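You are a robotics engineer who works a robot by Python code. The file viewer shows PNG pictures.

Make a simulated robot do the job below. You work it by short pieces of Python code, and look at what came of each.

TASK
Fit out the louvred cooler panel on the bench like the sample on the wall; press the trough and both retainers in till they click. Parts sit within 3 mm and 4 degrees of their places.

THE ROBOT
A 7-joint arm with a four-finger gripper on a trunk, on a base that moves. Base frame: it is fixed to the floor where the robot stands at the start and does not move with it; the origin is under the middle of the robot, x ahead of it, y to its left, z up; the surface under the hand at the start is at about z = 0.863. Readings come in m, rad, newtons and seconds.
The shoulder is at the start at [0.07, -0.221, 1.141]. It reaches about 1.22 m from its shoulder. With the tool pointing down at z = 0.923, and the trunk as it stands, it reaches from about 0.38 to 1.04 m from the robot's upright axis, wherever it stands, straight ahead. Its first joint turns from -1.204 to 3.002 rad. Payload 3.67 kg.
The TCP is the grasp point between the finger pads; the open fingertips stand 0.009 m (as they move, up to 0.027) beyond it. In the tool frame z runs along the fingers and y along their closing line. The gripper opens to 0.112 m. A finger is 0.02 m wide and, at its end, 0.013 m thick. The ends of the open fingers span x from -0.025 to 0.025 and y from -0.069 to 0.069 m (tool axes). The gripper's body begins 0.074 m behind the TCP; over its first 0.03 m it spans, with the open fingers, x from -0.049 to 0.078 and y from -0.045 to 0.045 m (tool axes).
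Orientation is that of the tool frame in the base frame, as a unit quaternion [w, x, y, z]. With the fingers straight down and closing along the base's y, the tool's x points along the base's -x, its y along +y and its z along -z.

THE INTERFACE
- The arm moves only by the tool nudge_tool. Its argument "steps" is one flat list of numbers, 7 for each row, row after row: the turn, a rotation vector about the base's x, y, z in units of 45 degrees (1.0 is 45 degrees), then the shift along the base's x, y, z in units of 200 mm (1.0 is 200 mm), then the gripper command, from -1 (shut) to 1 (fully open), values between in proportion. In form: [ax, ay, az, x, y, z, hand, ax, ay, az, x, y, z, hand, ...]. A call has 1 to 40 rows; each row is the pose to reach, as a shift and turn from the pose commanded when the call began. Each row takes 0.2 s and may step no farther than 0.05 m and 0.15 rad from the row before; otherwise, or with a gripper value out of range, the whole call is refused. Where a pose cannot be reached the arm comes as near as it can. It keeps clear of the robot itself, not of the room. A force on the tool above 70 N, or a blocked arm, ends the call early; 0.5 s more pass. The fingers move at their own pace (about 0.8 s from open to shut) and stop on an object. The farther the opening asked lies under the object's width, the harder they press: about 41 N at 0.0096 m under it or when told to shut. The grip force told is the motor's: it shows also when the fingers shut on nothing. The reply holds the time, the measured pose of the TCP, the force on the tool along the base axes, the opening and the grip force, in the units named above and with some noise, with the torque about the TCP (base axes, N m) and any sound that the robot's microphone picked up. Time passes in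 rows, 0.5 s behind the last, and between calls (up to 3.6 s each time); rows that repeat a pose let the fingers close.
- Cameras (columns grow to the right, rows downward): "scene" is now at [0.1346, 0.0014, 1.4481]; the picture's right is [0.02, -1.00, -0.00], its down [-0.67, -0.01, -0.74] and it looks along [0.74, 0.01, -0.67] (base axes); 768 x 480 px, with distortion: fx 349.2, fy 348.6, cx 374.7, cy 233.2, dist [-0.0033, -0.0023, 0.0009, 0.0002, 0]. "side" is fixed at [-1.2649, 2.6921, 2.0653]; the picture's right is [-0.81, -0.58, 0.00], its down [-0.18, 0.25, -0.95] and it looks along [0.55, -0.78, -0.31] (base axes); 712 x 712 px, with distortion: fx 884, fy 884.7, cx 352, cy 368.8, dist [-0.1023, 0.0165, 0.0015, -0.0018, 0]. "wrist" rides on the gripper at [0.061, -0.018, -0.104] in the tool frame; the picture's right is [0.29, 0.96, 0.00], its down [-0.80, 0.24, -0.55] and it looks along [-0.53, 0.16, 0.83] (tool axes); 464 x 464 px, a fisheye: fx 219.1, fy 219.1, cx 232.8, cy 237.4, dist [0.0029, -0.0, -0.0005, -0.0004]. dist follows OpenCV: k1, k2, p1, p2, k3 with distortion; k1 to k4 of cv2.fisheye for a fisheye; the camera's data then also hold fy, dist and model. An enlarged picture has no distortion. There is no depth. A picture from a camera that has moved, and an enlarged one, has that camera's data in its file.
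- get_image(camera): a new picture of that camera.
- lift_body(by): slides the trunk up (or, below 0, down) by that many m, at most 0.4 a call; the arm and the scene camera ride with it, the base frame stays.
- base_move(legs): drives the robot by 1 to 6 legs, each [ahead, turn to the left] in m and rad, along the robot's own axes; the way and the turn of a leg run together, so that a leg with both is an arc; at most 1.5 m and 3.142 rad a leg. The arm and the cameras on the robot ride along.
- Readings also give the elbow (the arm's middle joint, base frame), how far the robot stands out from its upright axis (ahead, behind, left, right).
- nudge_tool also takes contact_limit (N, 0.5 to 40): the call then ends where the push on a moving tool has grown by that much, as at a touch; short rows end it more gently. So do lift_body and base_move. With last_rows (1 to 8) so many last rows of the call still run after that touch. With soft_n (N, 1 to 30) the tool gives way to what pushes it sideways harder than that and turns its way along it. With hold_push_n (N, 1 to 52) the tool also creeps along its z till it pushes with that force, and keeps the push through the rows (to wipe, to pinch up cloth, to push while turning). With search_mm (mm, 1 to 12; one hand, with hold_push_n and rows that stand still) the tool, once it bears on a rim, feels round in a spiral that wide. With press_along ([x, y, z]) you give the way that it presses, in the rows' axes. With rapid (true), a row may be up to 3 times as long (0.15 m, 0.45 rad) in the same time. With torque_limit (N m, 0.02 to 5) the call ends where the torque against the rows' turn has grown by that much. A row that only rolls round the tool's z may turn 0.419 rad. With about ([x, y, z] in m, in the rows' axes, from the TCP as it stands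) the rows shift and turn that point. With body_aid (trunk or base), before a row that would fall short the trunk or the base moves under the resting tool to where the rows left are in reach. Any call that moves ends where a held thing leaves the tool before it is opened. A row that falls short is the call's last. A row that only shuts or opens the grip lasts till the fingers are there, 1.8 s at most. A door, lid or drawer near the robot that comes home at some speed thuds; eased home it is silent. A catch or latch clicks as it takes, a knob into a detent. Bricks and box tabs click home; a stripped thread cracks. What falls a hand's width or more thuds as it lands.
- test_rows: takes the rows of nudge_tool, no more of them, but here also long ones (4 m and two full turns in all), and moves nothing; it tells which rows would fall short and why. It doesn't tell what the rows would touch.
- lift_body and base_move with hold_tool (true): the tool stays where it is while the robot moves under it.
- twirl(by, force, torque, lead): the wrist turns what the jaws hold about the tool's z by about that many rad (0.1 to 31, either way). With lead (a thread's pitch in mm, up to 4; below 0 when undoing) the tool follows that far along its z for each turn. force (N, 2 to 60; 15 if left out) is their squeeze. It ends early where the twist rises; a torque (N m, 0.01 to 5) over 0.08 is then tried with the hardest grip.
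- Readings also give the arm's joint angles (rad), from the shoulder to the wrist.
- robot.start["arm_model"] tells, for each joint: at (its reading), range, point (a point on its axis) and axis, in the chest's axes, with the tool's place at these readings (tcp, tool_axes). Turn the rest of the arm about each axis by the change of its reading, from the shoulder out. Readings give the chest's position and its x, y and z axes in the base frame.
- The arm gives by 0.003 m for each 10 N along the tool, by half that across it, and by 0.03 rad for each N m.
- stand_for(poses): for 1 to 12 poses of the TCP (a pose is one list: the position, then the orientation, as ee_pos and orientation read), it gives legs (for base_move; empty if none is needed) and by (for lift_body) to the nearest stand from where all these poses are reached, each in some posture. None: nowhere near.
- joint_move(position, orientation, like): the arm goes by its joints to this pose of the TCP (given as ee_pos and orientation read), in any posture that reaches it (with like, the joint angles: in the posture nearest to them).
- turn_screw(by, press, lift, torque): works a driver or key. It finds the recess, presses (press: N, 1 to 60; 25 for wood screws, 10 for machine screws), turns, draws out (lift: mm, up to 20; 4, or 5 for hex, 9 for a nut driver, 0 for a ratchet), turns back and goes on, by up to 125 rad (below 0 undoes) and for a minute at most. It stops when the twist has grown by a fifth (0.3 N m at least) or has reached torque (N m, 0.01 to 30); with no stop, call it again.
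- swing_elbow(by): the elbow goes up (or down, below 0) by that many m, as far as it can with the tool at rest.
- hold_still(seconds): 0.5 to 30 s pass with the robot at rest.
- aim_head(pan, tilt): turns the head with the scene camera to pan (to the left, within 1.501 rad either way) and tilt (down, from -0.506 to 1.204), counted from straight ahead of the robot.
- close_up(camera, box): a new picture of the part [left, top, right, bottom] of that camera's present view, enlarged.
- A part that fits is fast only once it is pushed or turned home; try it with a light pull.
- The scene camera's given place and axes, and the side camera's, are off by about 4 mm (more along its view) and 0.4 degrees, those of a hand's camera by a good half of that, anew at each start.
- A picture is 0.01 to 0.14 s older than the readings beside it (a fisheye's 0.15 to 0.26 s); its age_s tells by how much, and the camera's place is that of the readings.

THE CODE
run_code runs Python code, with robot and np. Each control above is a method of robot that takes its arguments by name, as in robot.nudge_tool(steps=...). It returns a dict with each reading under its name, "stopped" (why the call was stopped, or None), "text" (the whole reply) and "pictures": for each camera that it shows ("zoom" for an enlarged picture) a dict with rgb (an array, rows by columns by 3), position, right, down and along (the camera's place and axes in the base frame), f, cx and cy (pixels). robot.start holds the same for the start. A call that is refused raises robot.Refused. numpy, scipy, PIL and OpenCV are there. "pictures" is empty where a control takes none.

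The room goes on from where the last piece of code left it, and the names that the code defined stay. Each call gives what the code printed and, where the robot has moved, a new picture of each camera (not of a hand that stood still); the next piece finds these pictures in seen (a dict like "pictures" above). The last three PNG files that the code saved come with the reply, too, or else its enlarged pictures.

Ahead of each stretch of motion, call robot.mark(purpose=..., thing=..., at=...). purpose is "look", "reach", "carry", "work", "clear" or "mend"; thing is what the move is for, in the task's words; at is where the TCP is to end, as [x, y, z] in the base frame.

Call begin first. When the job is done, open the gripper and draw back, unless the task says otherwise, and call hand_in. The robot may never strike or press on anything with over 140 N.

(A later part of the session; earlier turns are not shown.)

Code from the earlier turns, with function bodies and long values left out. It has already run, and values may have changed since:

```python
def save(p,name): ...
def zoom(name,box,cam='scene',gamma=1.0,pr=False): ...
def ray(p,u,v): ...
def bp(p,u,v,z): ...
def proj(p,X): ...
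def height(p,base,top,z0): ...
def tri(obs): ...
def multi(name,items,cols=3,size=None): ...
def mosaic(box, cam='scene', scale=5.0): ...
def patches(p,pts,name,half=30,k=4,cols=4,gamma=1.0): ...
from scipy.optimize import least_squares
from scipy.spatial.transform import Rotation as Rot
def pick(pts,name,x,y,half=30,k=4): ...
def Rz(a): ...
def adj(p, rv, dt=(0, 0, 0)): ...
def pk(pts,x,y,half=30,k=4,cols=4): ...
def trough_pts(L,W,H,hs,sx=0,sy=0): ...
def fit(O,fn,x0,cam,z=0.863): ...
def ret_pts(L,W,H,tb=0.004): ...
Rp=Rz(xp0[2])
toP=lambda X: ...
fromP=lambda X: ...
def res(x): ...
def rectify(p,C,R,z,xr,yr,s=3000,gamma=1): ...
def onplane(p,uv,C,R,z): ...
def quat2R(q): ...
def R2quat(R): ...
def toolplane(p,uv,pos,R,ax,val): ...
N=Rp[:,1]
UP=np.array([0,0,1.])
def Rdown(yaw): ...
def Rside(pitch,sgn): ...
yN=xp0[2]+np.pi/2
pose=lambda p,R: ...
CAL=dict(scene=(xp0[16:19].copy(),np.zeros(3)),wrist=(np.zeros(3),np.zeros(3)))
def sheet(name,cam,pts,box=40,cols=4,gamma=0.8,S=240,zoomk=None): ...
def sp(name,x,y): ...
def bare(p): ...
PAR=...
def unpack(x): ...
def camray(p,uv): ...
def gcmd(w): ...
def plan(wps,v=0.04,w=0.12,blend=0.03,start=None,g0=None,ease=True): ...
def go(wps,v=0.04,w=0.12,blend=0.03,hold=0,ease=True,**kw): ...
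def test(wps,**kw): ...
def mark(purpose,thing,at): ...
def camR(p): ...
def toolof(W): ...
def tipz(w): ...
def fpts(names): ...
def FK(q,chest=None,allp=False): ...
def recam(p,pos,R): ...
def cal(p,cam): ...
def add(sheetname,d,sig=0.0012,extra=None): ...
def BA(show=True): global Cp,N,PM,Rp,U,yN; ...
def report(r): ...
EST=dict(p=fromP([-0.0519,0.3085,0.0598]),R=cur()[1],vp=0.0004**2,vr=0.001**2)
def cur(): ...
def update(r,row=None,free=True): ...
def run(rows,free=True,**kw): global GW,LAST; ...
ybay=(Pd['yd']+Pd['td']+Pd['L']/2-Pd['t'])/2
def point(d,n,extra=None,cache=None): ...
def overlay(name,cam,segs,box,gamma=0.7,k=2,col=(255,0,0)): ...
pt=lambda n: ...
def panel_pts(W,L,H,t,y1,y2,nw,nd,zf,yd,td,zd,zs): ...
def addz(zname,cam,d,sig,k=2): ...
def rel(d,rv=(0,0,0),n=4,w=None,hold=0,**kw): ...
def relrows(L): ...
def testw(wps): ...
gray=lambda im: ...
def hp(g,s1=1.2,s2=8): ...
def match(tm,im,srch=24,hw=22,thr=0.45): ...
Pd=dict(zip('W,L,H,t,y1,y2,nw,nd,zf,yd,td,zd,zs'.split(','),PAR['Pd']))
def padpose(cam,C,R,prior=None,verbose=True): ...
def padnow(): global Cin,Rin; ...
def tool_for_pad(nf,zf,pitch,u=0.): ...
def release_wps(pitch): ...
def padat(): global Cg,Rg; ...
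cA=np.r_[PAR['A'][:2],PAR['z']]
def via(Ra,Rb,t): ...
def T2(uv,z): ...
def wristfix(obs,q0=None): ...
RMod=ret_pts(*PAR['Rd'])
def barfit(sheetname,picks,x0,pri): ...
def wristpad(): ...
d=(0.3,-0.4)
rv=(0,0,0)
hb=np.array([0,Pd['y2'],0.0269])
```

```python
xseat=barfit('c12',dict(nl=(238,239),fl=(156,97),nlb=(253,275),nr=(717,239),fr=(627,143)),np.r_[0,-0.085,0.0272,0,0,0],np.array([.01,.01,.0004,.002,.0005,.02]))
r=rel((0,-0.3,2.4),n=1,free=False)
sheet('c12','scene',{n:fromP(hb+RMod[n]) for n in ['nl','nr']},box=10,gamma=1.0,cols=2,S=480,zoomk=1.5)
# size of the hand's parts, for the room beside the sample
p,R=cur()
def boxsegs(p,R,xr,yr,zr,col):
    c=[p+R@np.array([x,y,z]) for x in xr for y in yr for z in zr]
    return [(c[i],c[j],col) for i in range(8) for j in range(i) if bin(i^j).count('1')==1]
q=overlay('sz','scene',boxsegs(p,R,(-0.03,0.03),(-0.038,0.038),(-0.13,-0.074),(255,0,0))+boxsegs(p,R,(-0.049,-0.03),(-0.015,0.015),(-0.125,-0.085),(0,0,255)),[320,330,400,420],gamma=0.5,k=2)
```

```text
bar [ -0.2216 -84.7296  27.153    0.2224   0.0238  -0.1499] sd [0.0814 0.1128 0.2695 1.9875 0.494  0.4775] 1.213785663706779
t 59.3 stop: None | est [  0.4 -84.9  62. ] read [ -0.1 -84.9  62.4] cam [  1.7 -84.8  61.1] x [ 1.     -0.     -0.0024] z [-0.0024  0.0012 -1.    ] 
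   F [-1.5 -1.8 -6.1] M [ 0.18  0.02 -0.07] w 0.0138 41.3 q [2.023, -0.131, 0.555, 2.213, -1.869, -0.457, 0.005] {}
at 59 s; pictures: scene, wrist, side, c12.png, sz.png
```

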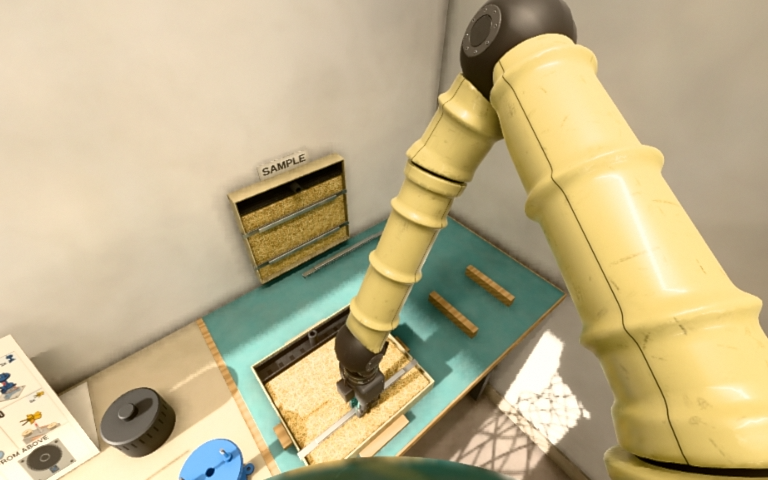

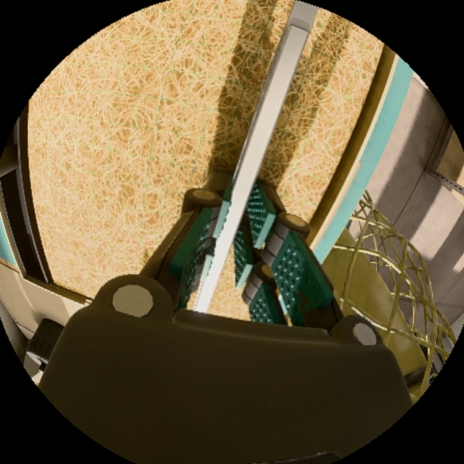

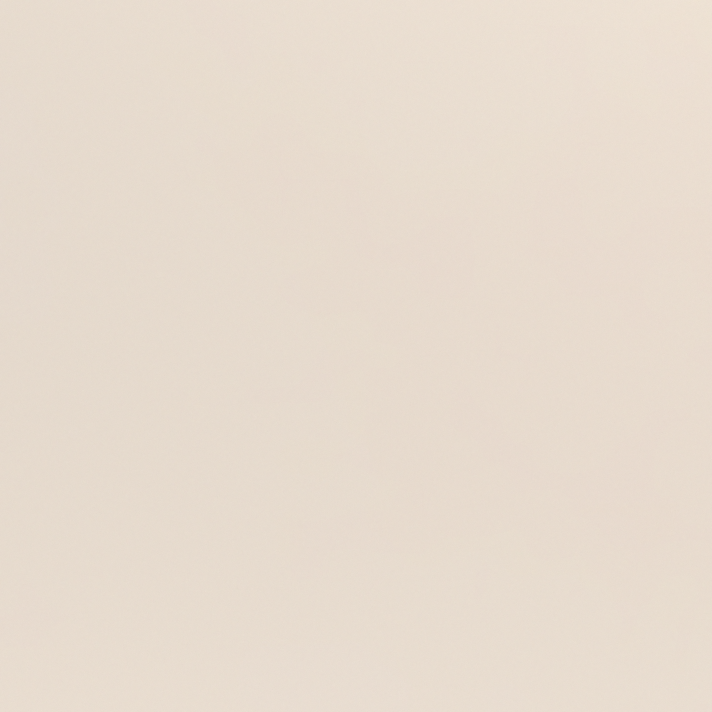

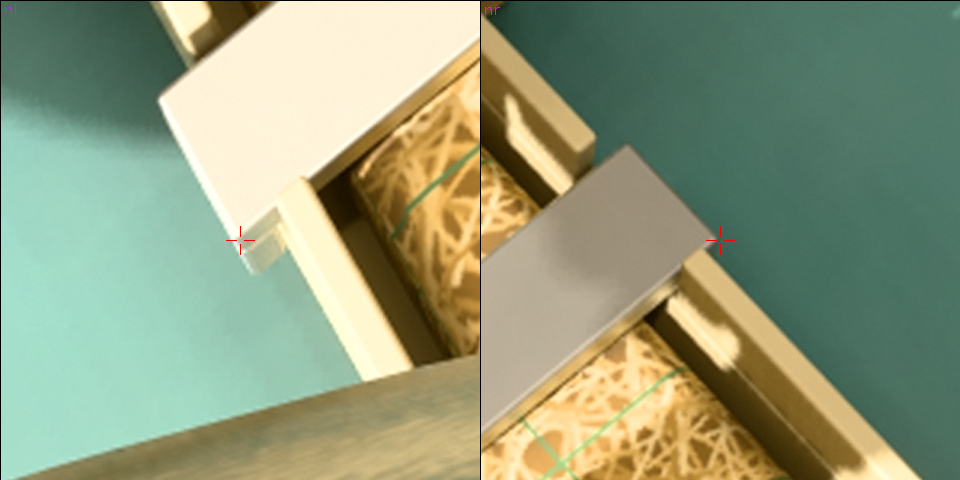

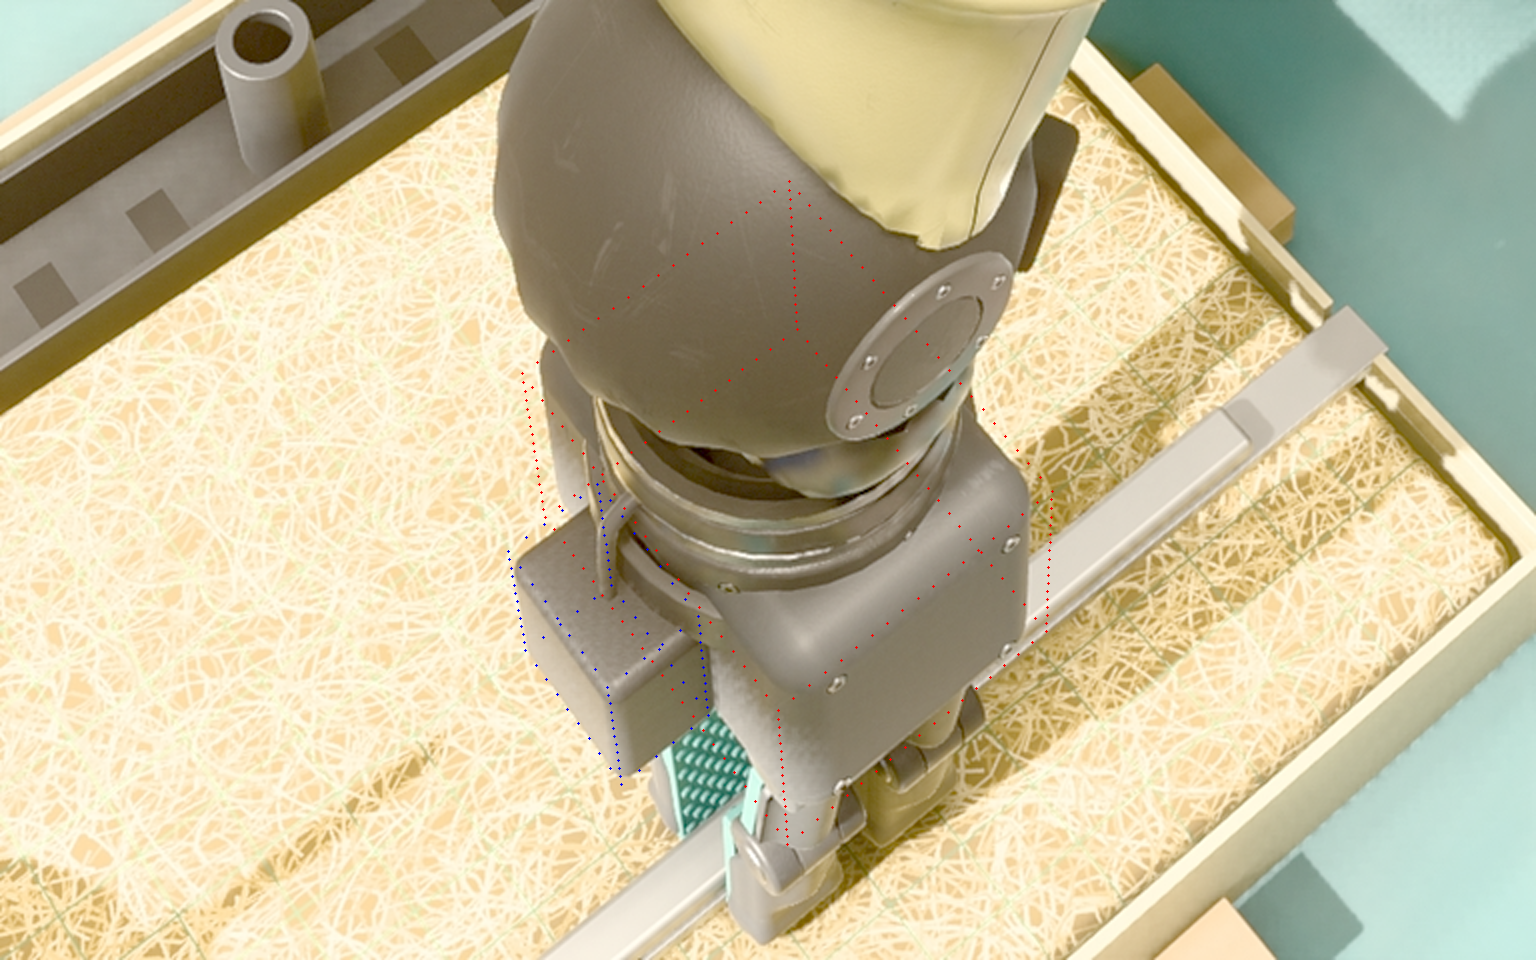

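```python
p,R=cur();RA=Rdown(PAR['A'][2]+1.5*np.pi);print(RA[:,0]@Rp)
gA=cA+Rz(PAR['A'][2])@[0.087,0,0];print(toP(gA))
mark('clear','retainer',p+UP*0.03)
r=run(relrows([((0,-0.3,-2),(0,0,0),0.024),((0,0,8),(0,0,0),0.026),((4,4,30),(0,0,0),0.026)]),free=False)
mark('reach','retainer',gA+UP*0.034)
wps=[(fromP([0.04,-0.04,0.125]),RA,0.026),(gA-N*0.075+UP*0.2,RA,0.026)]
test(wps)
r=go(wps,v=0.042,blend=0.02)
LAST=robot.lift_body(by=-0.12);update(LAST,None,False)
testw([(gA+UP*0.055,RA),(gA+UP*0.033,RA)])
sheet('c14','scene',{n:pt(n) for n in ['A.nl','A.nr','P.l1a','P.n1a','P.fl','P.fr','S.nr','S.fr']},box=10,gamma=1.0)
```

```text
[ 1.     -0.0031  0.    ]
[0.3409 0.3422 0.    ]
t 60.4 stop: None | est [  4.7 -79.1  94. ] read [  4.6 -78.7  94.2] cam [  5.2 -80.2  93.4] x [ 1.     -0.0005  0.0048] z [ 0.0048 -0.0028 -1.    ] 
   F [-0.3 -0.3 -0.3] M [-0.03 -0.01 -0.05] w 0.0255 0.1 q [2.105, -0.138, 0.564, 2.232, -1.74, -0.424, -0.091] {}
15 every row is in reach
t 63.6 stop: None | est [339.9 266.4 198.5] read [339.6 266.4 198.5] cam [340.3 266.4 198.3] x [ 1.      0.001  -0.0031] z [-0.0031 -0.0003 -1.    ] 
   F [0.6 0.1 0.3] M [-0.02  0.01  0.02] w 0.0255 0.0 q [1.815, 0.117, 0.808, 1.089, -0.946, -1.089, -1.553] {}
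t 65.6 stop: None | est [340.2 266.4  79.4] read [340.2 266.5  79.6] cam [340.4 265.9  79.1] x [ 1.      0.0014 -0.0026] z [-0.0026  0.0016 -1.    ] 
   F [-0.4 -0.3 -0.4] M [-0.01 -0.    0.02] w 0.0255 0.1 q [1.817, 0.119, 0.812, 1.087, -0.951, -1.091, -1.552] {}
every row is in reach
at 66 s; pictures: scene, wrist, side, c14.png
```

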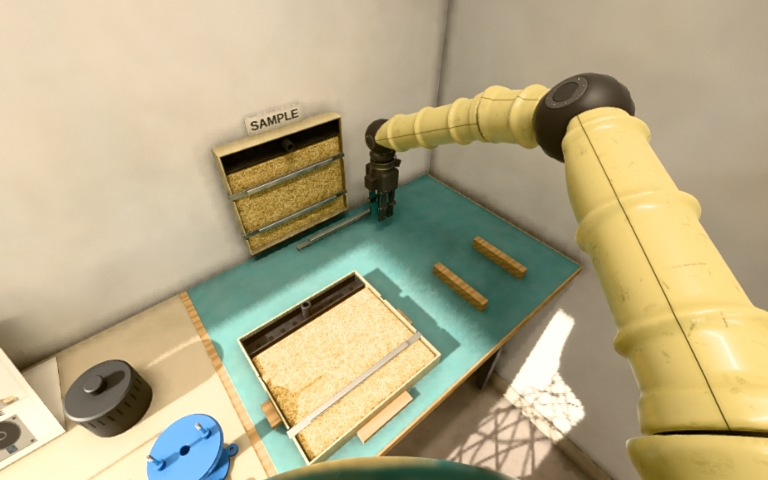

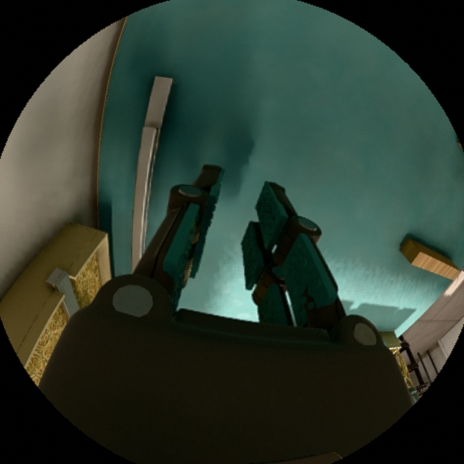

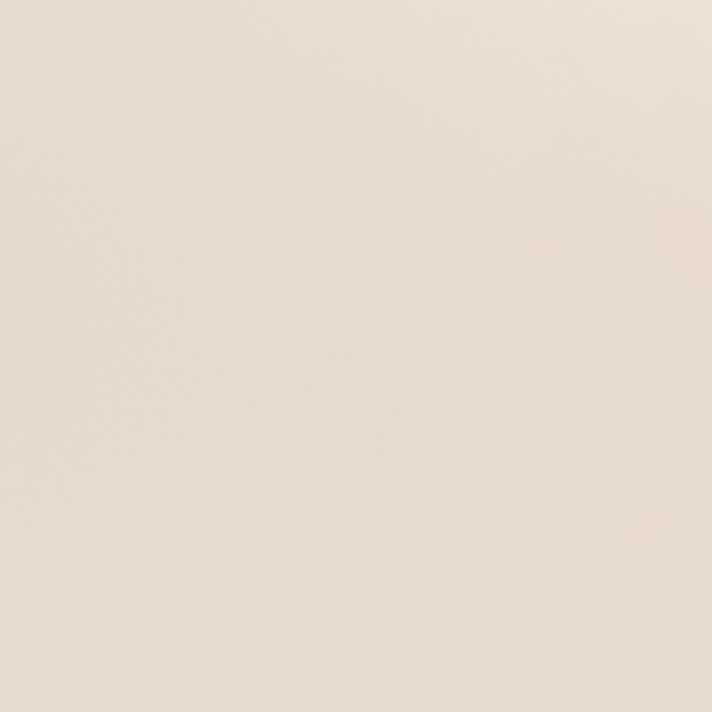

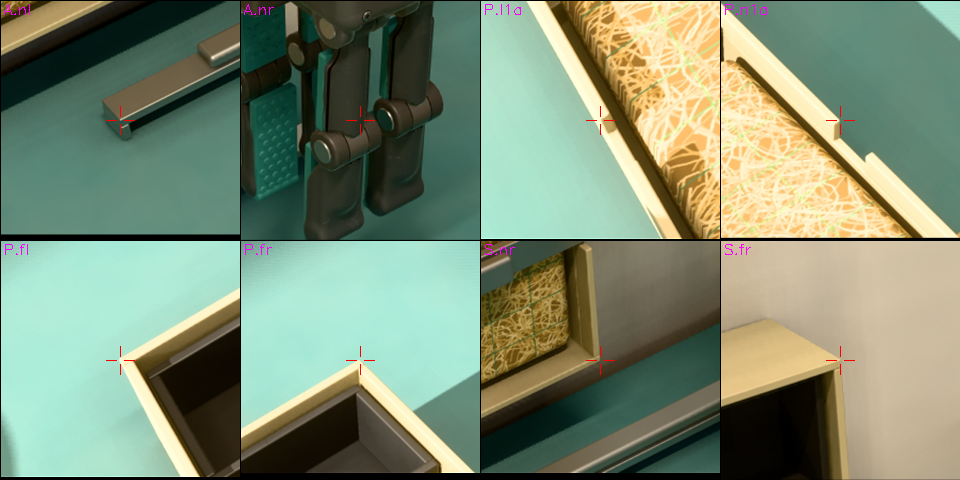

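```python
sheet('c15','wrist',{n:pt(n) for n in ['A.nr','A.fr','S.nr','S.nrb']},box=24,gamma=0.7)
sheet('c16','scene',{n:fromP([x,Pd['y1'],0.042]) for n,x in [('l',-0.1545),('r',0.1545)]},box=10,gamma=1.4,cols=2,S=600,zoomk=2.6)
sheet('c12','scene',{n:fromP(hb+RMod[n]) for n in ['nl','nr']},box=10,gamma=1.2,cols=2,S=480,zoomk=1.5)
```

```text
at 66 s; pictures: c15.png, c16.png, c12.png
```

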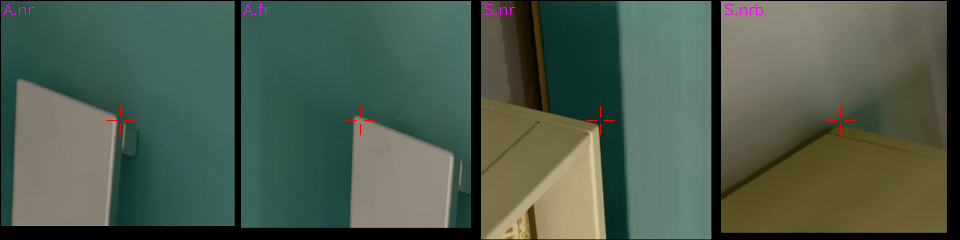

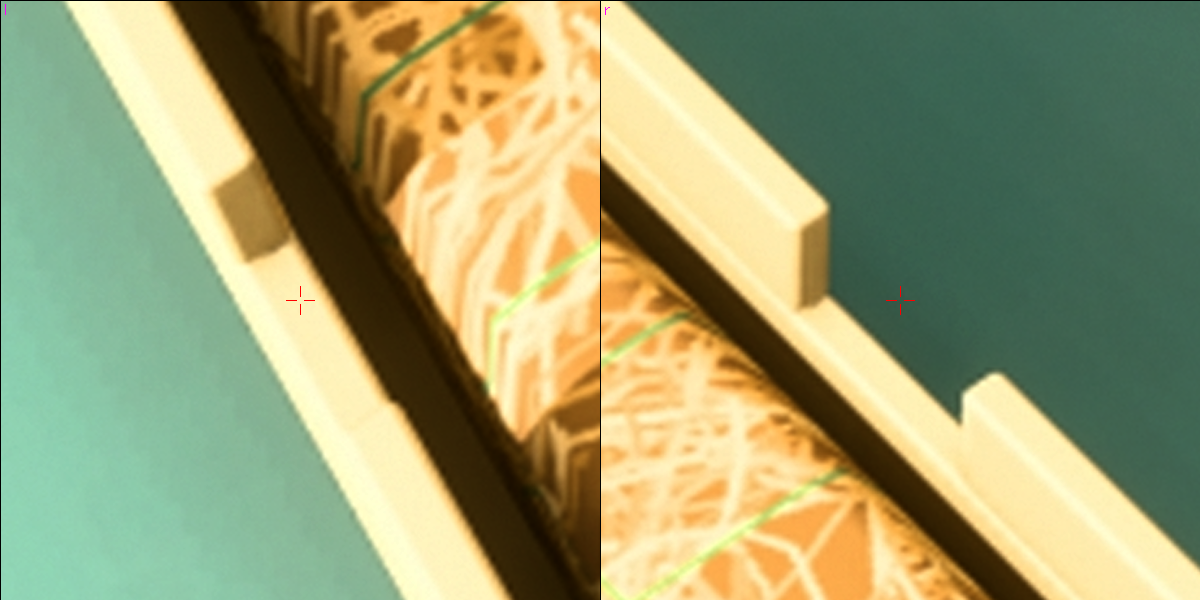

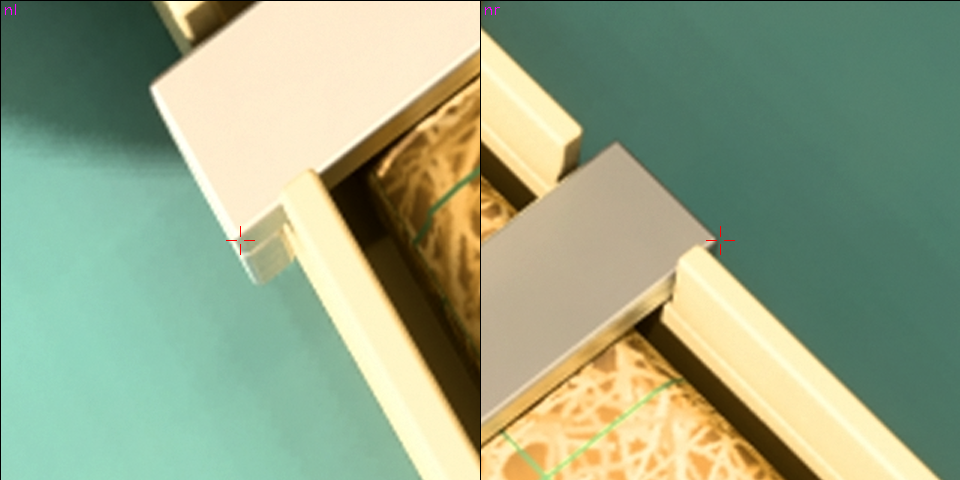

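```python
NO={}
for n,xy in dict(l1a=(208,190),l1ai=(254,157),l1bi=(396,399),l1b=(349,433),n1a=(831,205),n1ai=(799,229),n1b=(998,369),n1bi=(962,396)).items():
    _,pc,uv=sp('c16',*xy);NO[n]=toP(bp(cal(pc,'scene'),*uv,PAR['z'][0]+Pd['H']));print(n,NO[n]*1000)
NL=np.mean([NO[n] for n in NO if n[0]=='l'],0);NR=np.mean([NO[n] for n in NO if n[0]=='n'],0);print(NL*1000,NR*1000)
xseat2=barfit('c12',dict(nl=(238,240),fl=(148,87),nlb=(257,287),nr=(717,240),fr=(617,140)),np.r_[0,-0.085,0.0272,0,0,0],np.array([.01,.01,.0004,.002,.0005,.02]))
x=wristfix([(pt(n),*sp('c15',*xy)[1:]) for n,xy in {'A.nr':(117,116),'A.fr':(354,114),'S.nr':(598,127),'S.nrb':(836,127)}.items()])
EST['p']=EST['p']+0.6*x[:3]
r=go([(gA-N*0.006+UP*0.058,RA,0.026),(gA+UP*0.049,RA,0.026)],v=0.02,blend=0.005)
sheet('c15','wrist',{n:pt(n) for n in ['A.nr','A.fr','S.nr','S.nrb']},box=24,gamma=0.7)
q=overlay('wz','wrist',[(pt('A.nl'),pt('A.nr')),(pt('A.fl'),pt('A.fr'))],[170,60,330,290],gamma=0.6)
zoom('sz',[320,110,410,225],gamma=0.6)
```

```text
l1a [-155.6151   44.9013   42.0655]
l1ai [-153.1404   45.0299   42.0655]
l1bi [-153.0134   29.4953   42.0655]
l1b [-155.5151   29.3805   42.0655]
n1a [155.7299  44.8665  42.0655]
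n1ai [153.1421  44.6996  42.0655]
n1b [155.7373  29.5172  42.0655]
n1bi [152.8578  29.3582  42.0655]
[-154.321    37.2017   42.0655] [154.3668  37.1104  42.0655]
bar [ -0.2828 -84.8633  27.1819   0.246    0.0145  -0.1569] sd [0.083  0.1182 0.2489 1.9869 0.4931 0.4946] 1.2552103904889256
fix [339.9108 266.8386  77.3971] [-0.0005  0.001  -0.0035] 1.3859872862689553
t 67.4 stop: None | est [340.8 342.   49.2] read [340.6 341.6  49.4] cam [340.8 342.3  49.1] x [ 1.     -0.0058 -0.001 ] z [-0.001   0.0021 -1.    ] 
   F [ 0.5 -0.3  0.4] M [0.01 0.   0.02] w 0.0255 0.0 q [1.66, -0.051, 0.831, 0.689, -0.901, -1.199, -1.684] {}
at 67 s; pictures: scene, wrist, side, c15.png, wz.png, sz.png
```

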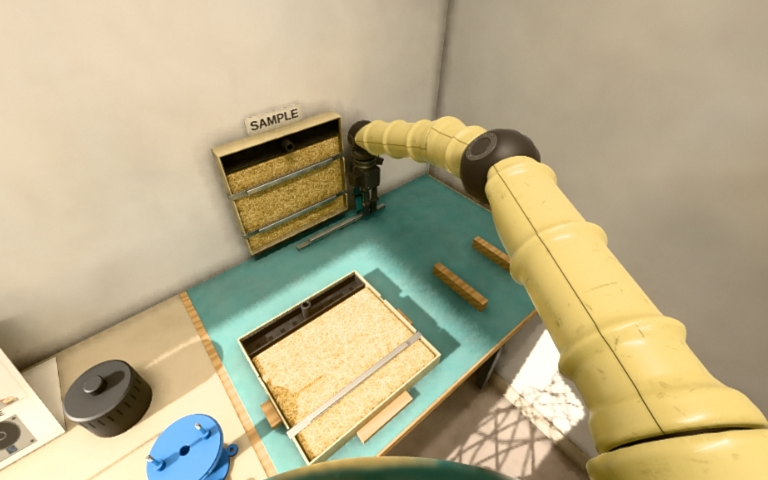

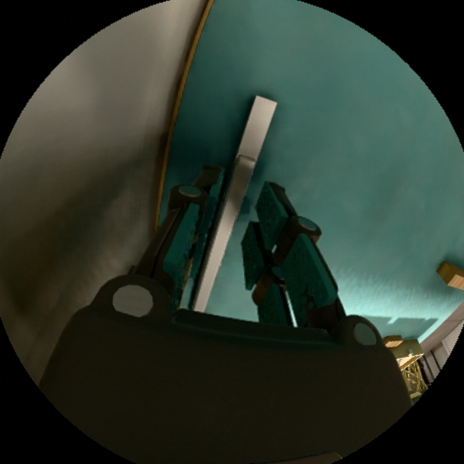

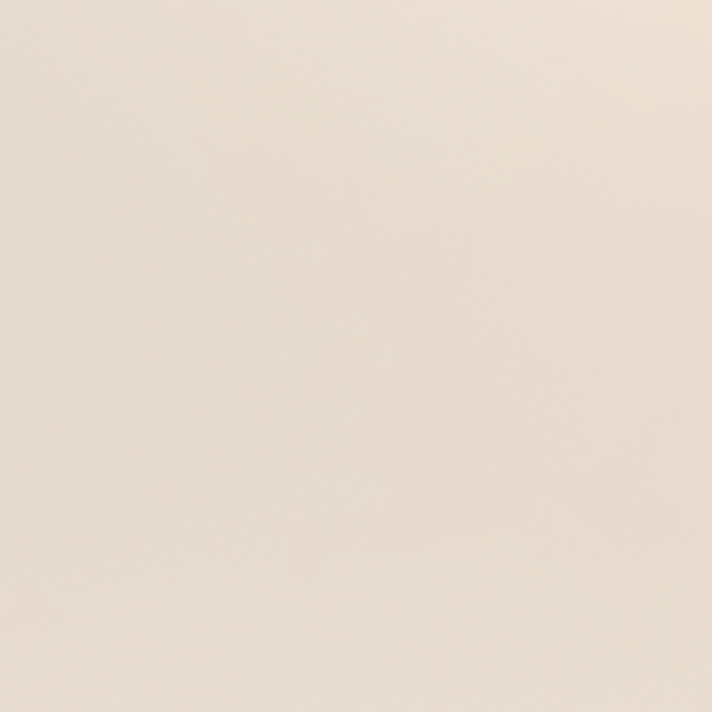

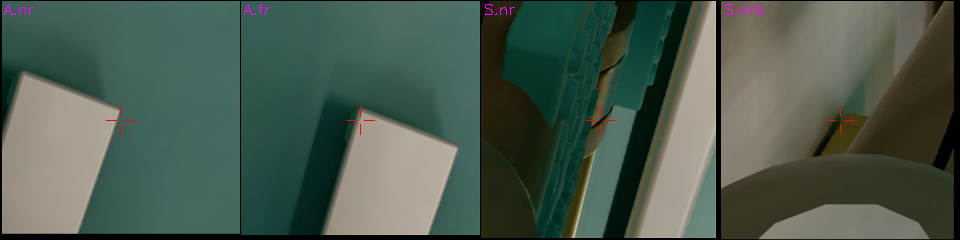

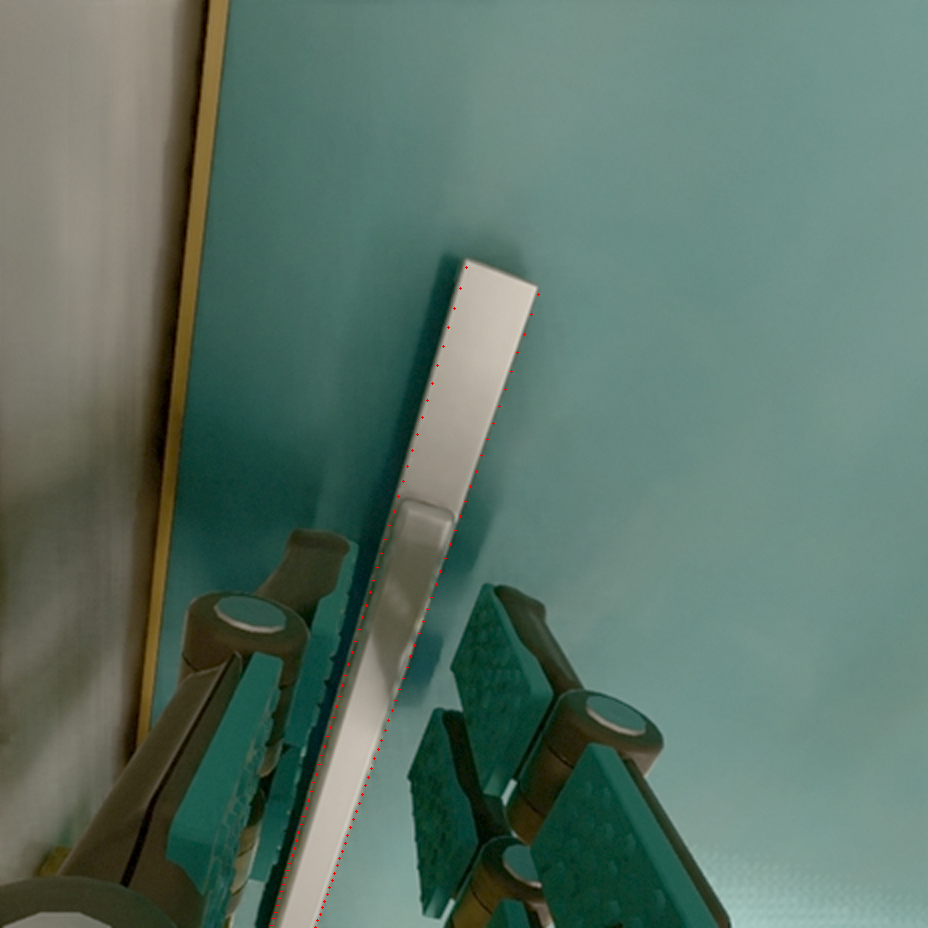

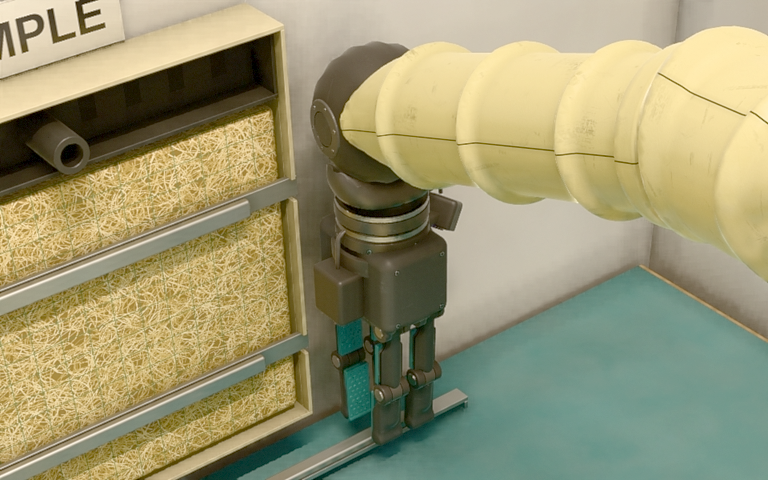

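```python
rv=(-0.001,0,0.001);d=(0,0.3)
r=run(relrows([((*d,-6),rv,0.026),((*d,-12),rv,0.026),((*d,-15.3),rv,0.022),((*d,-15.3),rv,0.0)]))
sheet('c10','scene',{n:pt(n) for n in ['A.nl','A.nr']}|fpts(['a4','b4']),box=10,gamma=0.7)
zoom('wz',[180,140,310,270],cam='wrist',gamma=0.6)
```

```text
t 69.1 stop: None | est [340.2 342.   34. ] read [338.9 341.7  34.2] cam [340.9 341.2  33.8] x [ 1.     -0.0051  0.0019] z [ 0.0019 -0.0001 -1.    ] 
   F [-0.2 -0.4  0.6] M [-0.03 -0.11  0.02] w 0.0141 41.2 q [1.641, -0.061, 0.82, 0.67, -0.902, -1.192, -1.691] {}
at 69 s; pictures: scene, wrist, side, c10.png, wz.png
```

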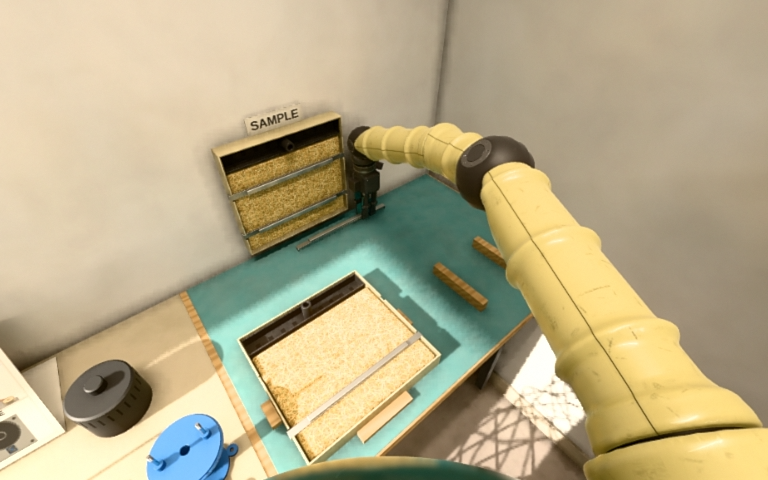

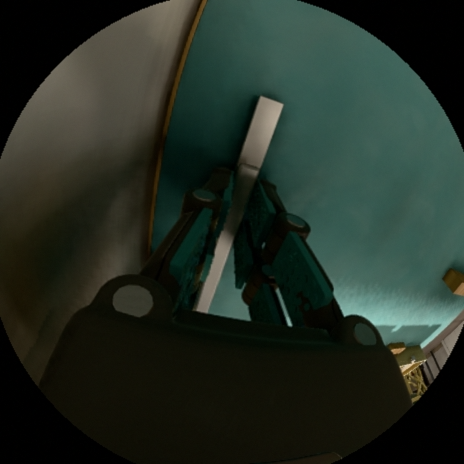

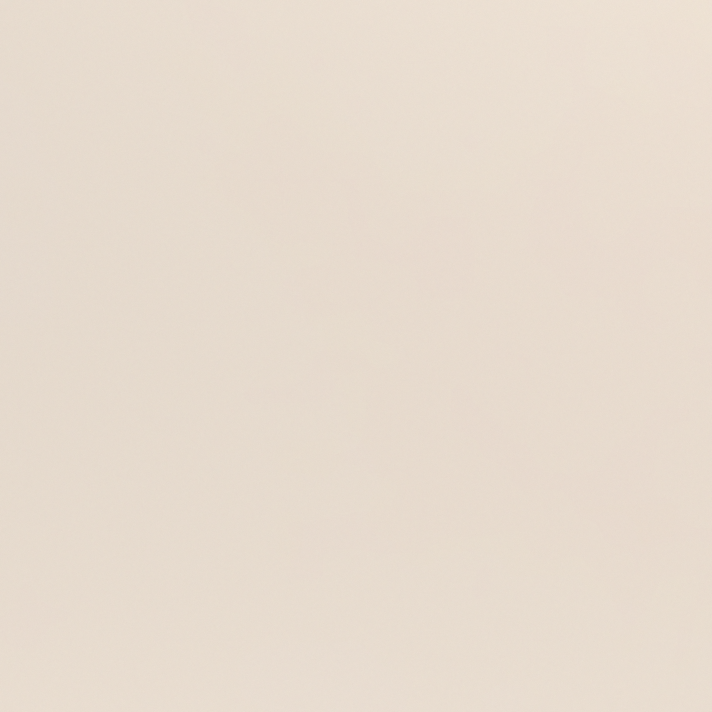

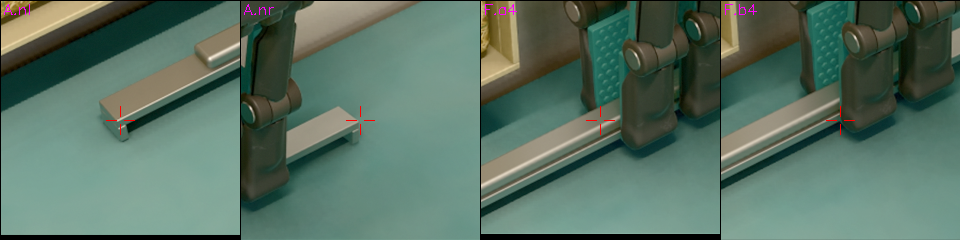

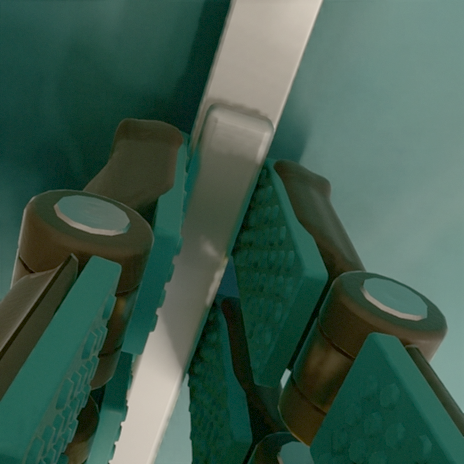

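```python
p,R=cur();RQ=Rp@Rot.from_rotvec([0,-0.01,0]).as_matrix()@Rp.T@Rdown(yN+np.pi-0.002)
wps=[(p+UP*0.014-N*0.002,R,0),(p+UP*0.045-N*0.065,R,0),(fromP([0.27,0.19,0.112]),via(R,RQ,0.4),0),(fromP([0.095,0.045,0.108]),RQ,0),(fromP([0.0855,0.0371,0.083]),RQ,0)]
test(wps,v=0.03,blend=0.008)
mark('carry','retainer',fromP([0.0865,0.037,0.061]))
r=go(wps,v=0.03,blend=0.008)
p,R=cur()
def barguess():
    p,R=cur();c=toP(p+R@[-0.0863,0,0.0345]);x=R[:,0]@Rp;z=R[:,2]@Rp
    return np.r_[c,z[1],-x[2]+0.0019,x[1]+0.002]
def barsheet(name='c12',gamma=1.2):
    g=barguess();Rr=Rot.from_rotvec(g[3:]).as_matrix();print('guess',g*1000)
    sheet(name,'scene',{n:fromP(g[:3]+Rr@RMod[n]) for n in ['nl','nr']},box=10,gamma=gamma,cols=2,S=600,zoomk=2.0);return g
g=barsheet()
zoom('wz',[205,60,325,180],cam='wrist',gamma=1.0)
```

```text
18 every row is in reach
t 73.2 stop: None | est [85.4 37.6 84.1] read [85.3 37.5 84.7] cam [85.7 38.4 83. ] x [1.     0.0028 0.009 ] z [ 0.009   0.0021 -1.    ] 
   F [-0.3 -0.2 -0.9] M [-0.   -0.06 -0.02] w 0.0141 40.1 q [2.171, 0.087, 0.698, 2.016, -1.169, -0.674, -0.815] {}
guess [-0.5575 37.4627 48.8555  2.099  -7.1143  4.8228]
at 73 s; pictures: scene, wrist, side, c12.png, wz.png
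```

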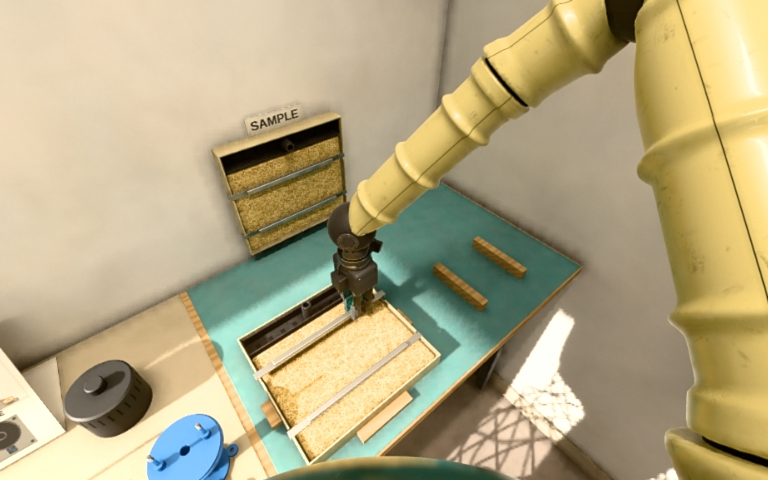

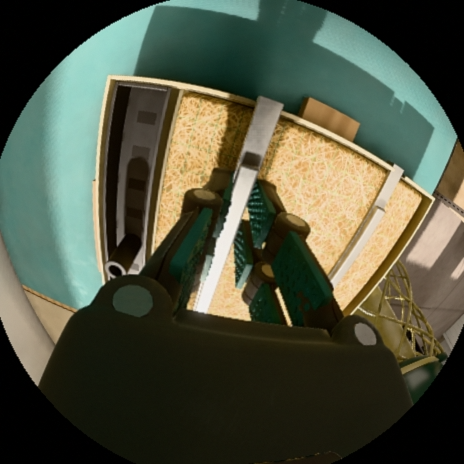

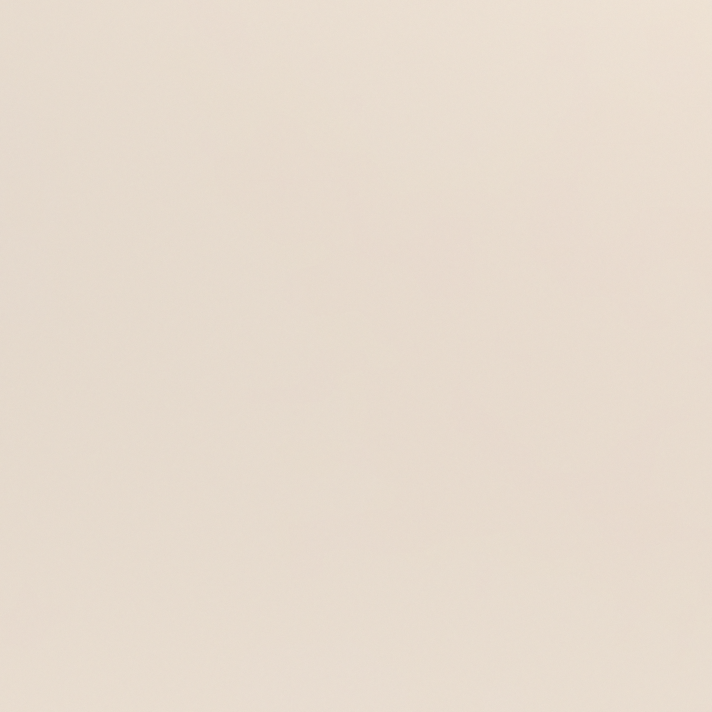

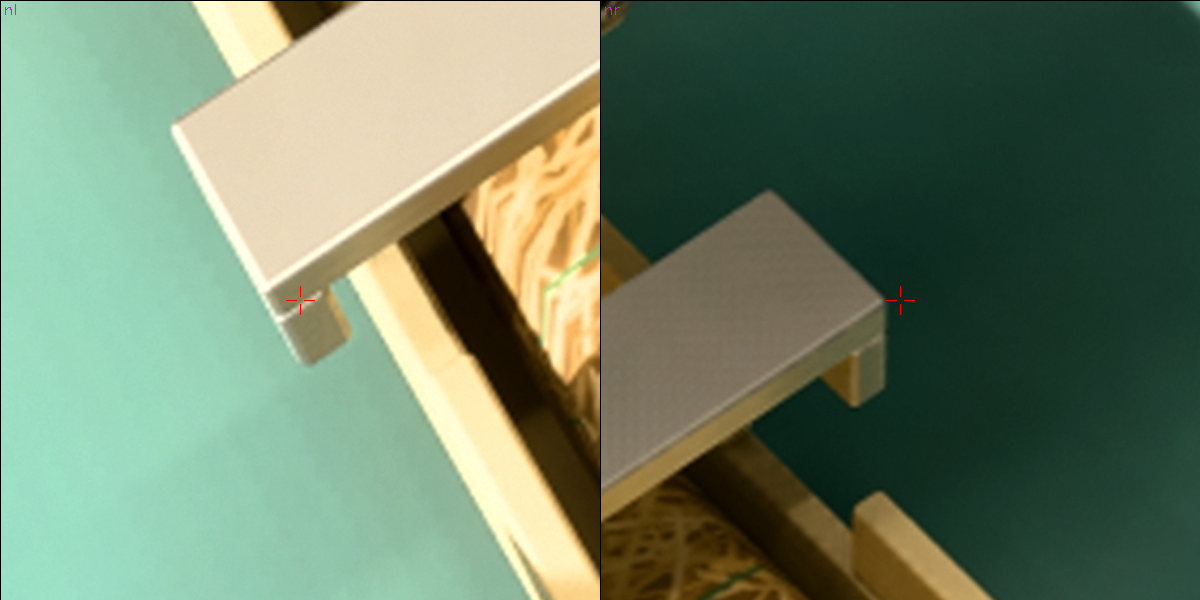

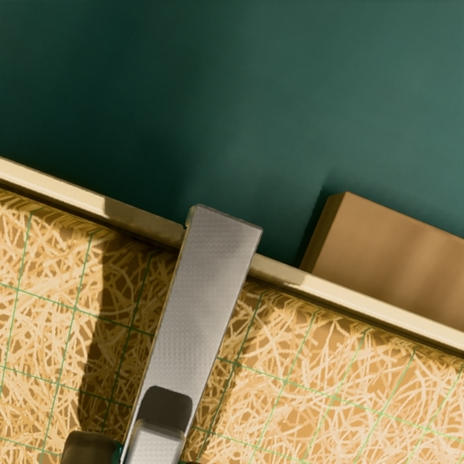

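```python
def ends(xb):
    Rb_=Rot.from_rotvec(xb[3:]).as_matrix();E=np.array([xb[:3]+Rb_@[x,0,0.0073] for x in (-0.1545,0.1545)]);print('ends',np.round(E*1000,2).tolist());return E
PK=dict(nl=(266,290),fl=(168,125),nlb=(305,368),nr=(886,300),fr=(770,187),nrb=(884,389))
xb=barfit('c12',PK,g,np.array([.01,.01,.001,.01,.002,.02]));E=ends(xb)
seatB=lambda n:fromP(xseat2[:3]+RMod[n])
Rb_=Rot.from_rotvec(xb[3:]).as_matrix()
sheet('c15','wrist',{'P.fr':pt('P.fr'),'P.nr':pt('P.nr'),'Bnr':seatB('nr'),'sp':fromP([0,ybay,0.0574]),'nr':fromP(xb[:3]+Rb_@RMod['nr']),'fr':fromP(xb[:3]+Rb_@RMod['fr']),'e1':fromP(xb[:3]+Rb_@[0.01,0.00675,0.0073]),'e2':fromP(xb[:3]+Rb_@[0.135,0.00675,0.0073])},box=24,gamma=1.0,S=300)
```

```text
bar [-2.0243 38.0904 49.9869  2.303  -7.4419  0.6507] sd [0.0897 0.2395 0.3856 8.1338 1.8804 1.1803] 1.2024387370224154
ends [[-156.57, 37.97, 56.14], [152.42, 38.17, 58.44]]
at 73 s; pictures: c15.png
```

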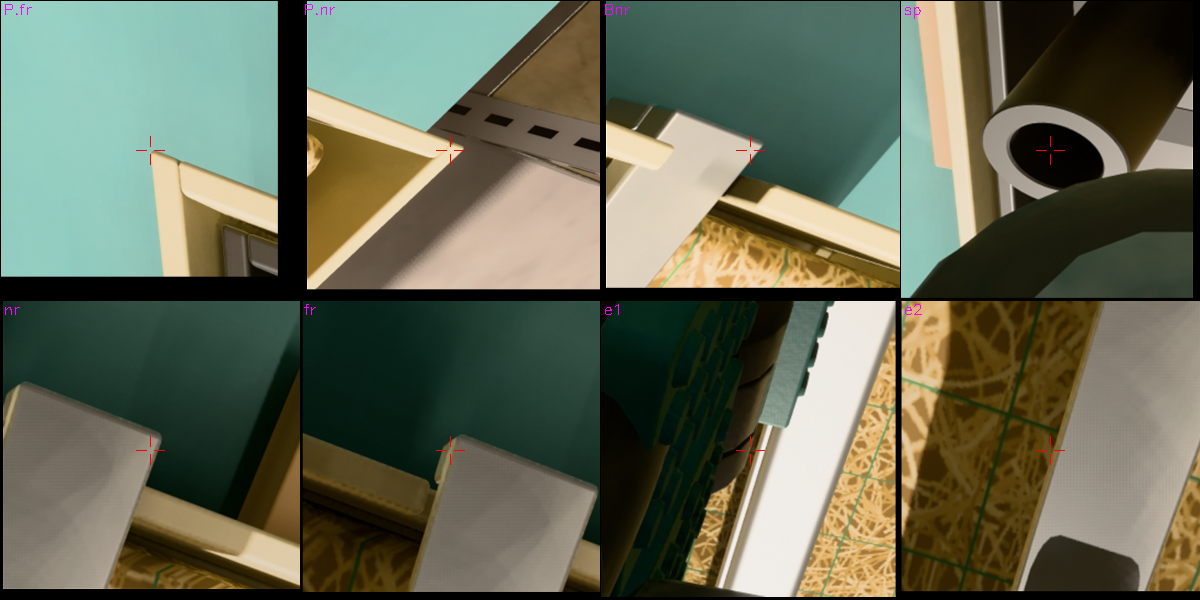

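```python
def joint(PK,stat,barp,barl,g):
    p,R=cur()
    so=[(np.array(RMod[n]),ray(cal(sp('c12',*xy)[1],'scene'),*sp('c12',*xy)[2])) for n,xy in PK.items()]
    def res(x):
        Rr=Rot.from_rotvec(x[3:6]).as_matrix();out=[];B=lambda X:fromP(x[:3]+Rr@np.array(X))
        for X,(o,d) in so: out+=list(np.cross(d,B(X)-o)/0.00015)
        R2=Rot.from_rotvec(x[9:]).as_matrix()@R
        def wr(xy):
            _,pc,uv=sp('c15',*xy);return ray(adj(recam(pc,p+x[6:9],R2),*CAL['wrist']),*uv)
        for X,xy in stat: o,d=wr(xy);out+=list(np.cross(d,X-o)/0.00025)
        for n,xy in barp: o,d=wr(xy);out+=list(np.cross(d,B(RMod[n])-o)/0.00015)
        for xy in barl:
            o,d=wr(xy);nn=np.cross(d,Rp@Rr[:,0]);out.append(np.dot(nn/np.linalg.norm(nn),B([0,0.0068,0.0073])-o)/0.00015)
        return np.r_[out,(x[:6]-g)/[.01,.01,.001,.01,.002,.02],x[6:9]/0.002,x[9:]/0.003]
    r=least_squares(res,np.r_[g,np.zeros(6)],x_scale=0.001);print(r.x*1000,'sd',np.sqrt(np.diag(np.linalg.inv(r.jac.T@r.jac)))[:6]*1000,np.abs(r.fun).max());return r.x[:6]
xb=joint(PK,[(pt('P.fr'),(151,149)),(pt('P.nr'),(467,146)),(seatB('nr'),(765,143)),(fromP([0,ybay,0.0574]),(1056,156)),(fromP(NO['n1a']),(430,481))],[('nr',(163,435)),('fr',(458,432))],[(753,451),(717,590),(1058,452),(1015,580)],g);E=ends(xb)
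```

```text
[-1.8689 38.2252 49.7665  0.7353 -7.1428  0.9199  0.0453  1.347  -1.0876 -2.6285 -2.1497 -3.7727] sd [0.0717 0.1558 0.2502 8.0331 1.2925 0.7807] 3.784913044287708
ends [[-156.42, 38.08, 55.96], [152.57, 38.36, 58.17]]
at 73 s; pictures: none, as the robot has not moved
```

```python
d=(1.1,-0.9);rv=(0,0,0)
r=run(relrows([((*d,-z),rv,0) for z in (4,9,13,15.3)]),free=False)
g=barsheet()
zoom('wz',[225,70,305,150],cam='wrist',gamma=0.8)
```

```text
t 74.3 stop: None | est [87.2 36.  68.9] read [87.  36.  69.2] cam [87.7 36.2 68.1] x [1.     0.0021 0.0048] z [ 0.0048  0.0003 -1.    ] 
   F [-1.1 -0.5  3. ] M [-0.05 -0.31  0.01] w 0.0141 40.7 q [2.154, 0.077, 0.679, 2.011, -1.185, -0.649, -0.808] {}
guess [ 1.0276 35.8603 33.9843  0.3245 -2.9098  4.0571]
at 74 s; pictures: scene, wrist, side, c12.png, wz.png
```

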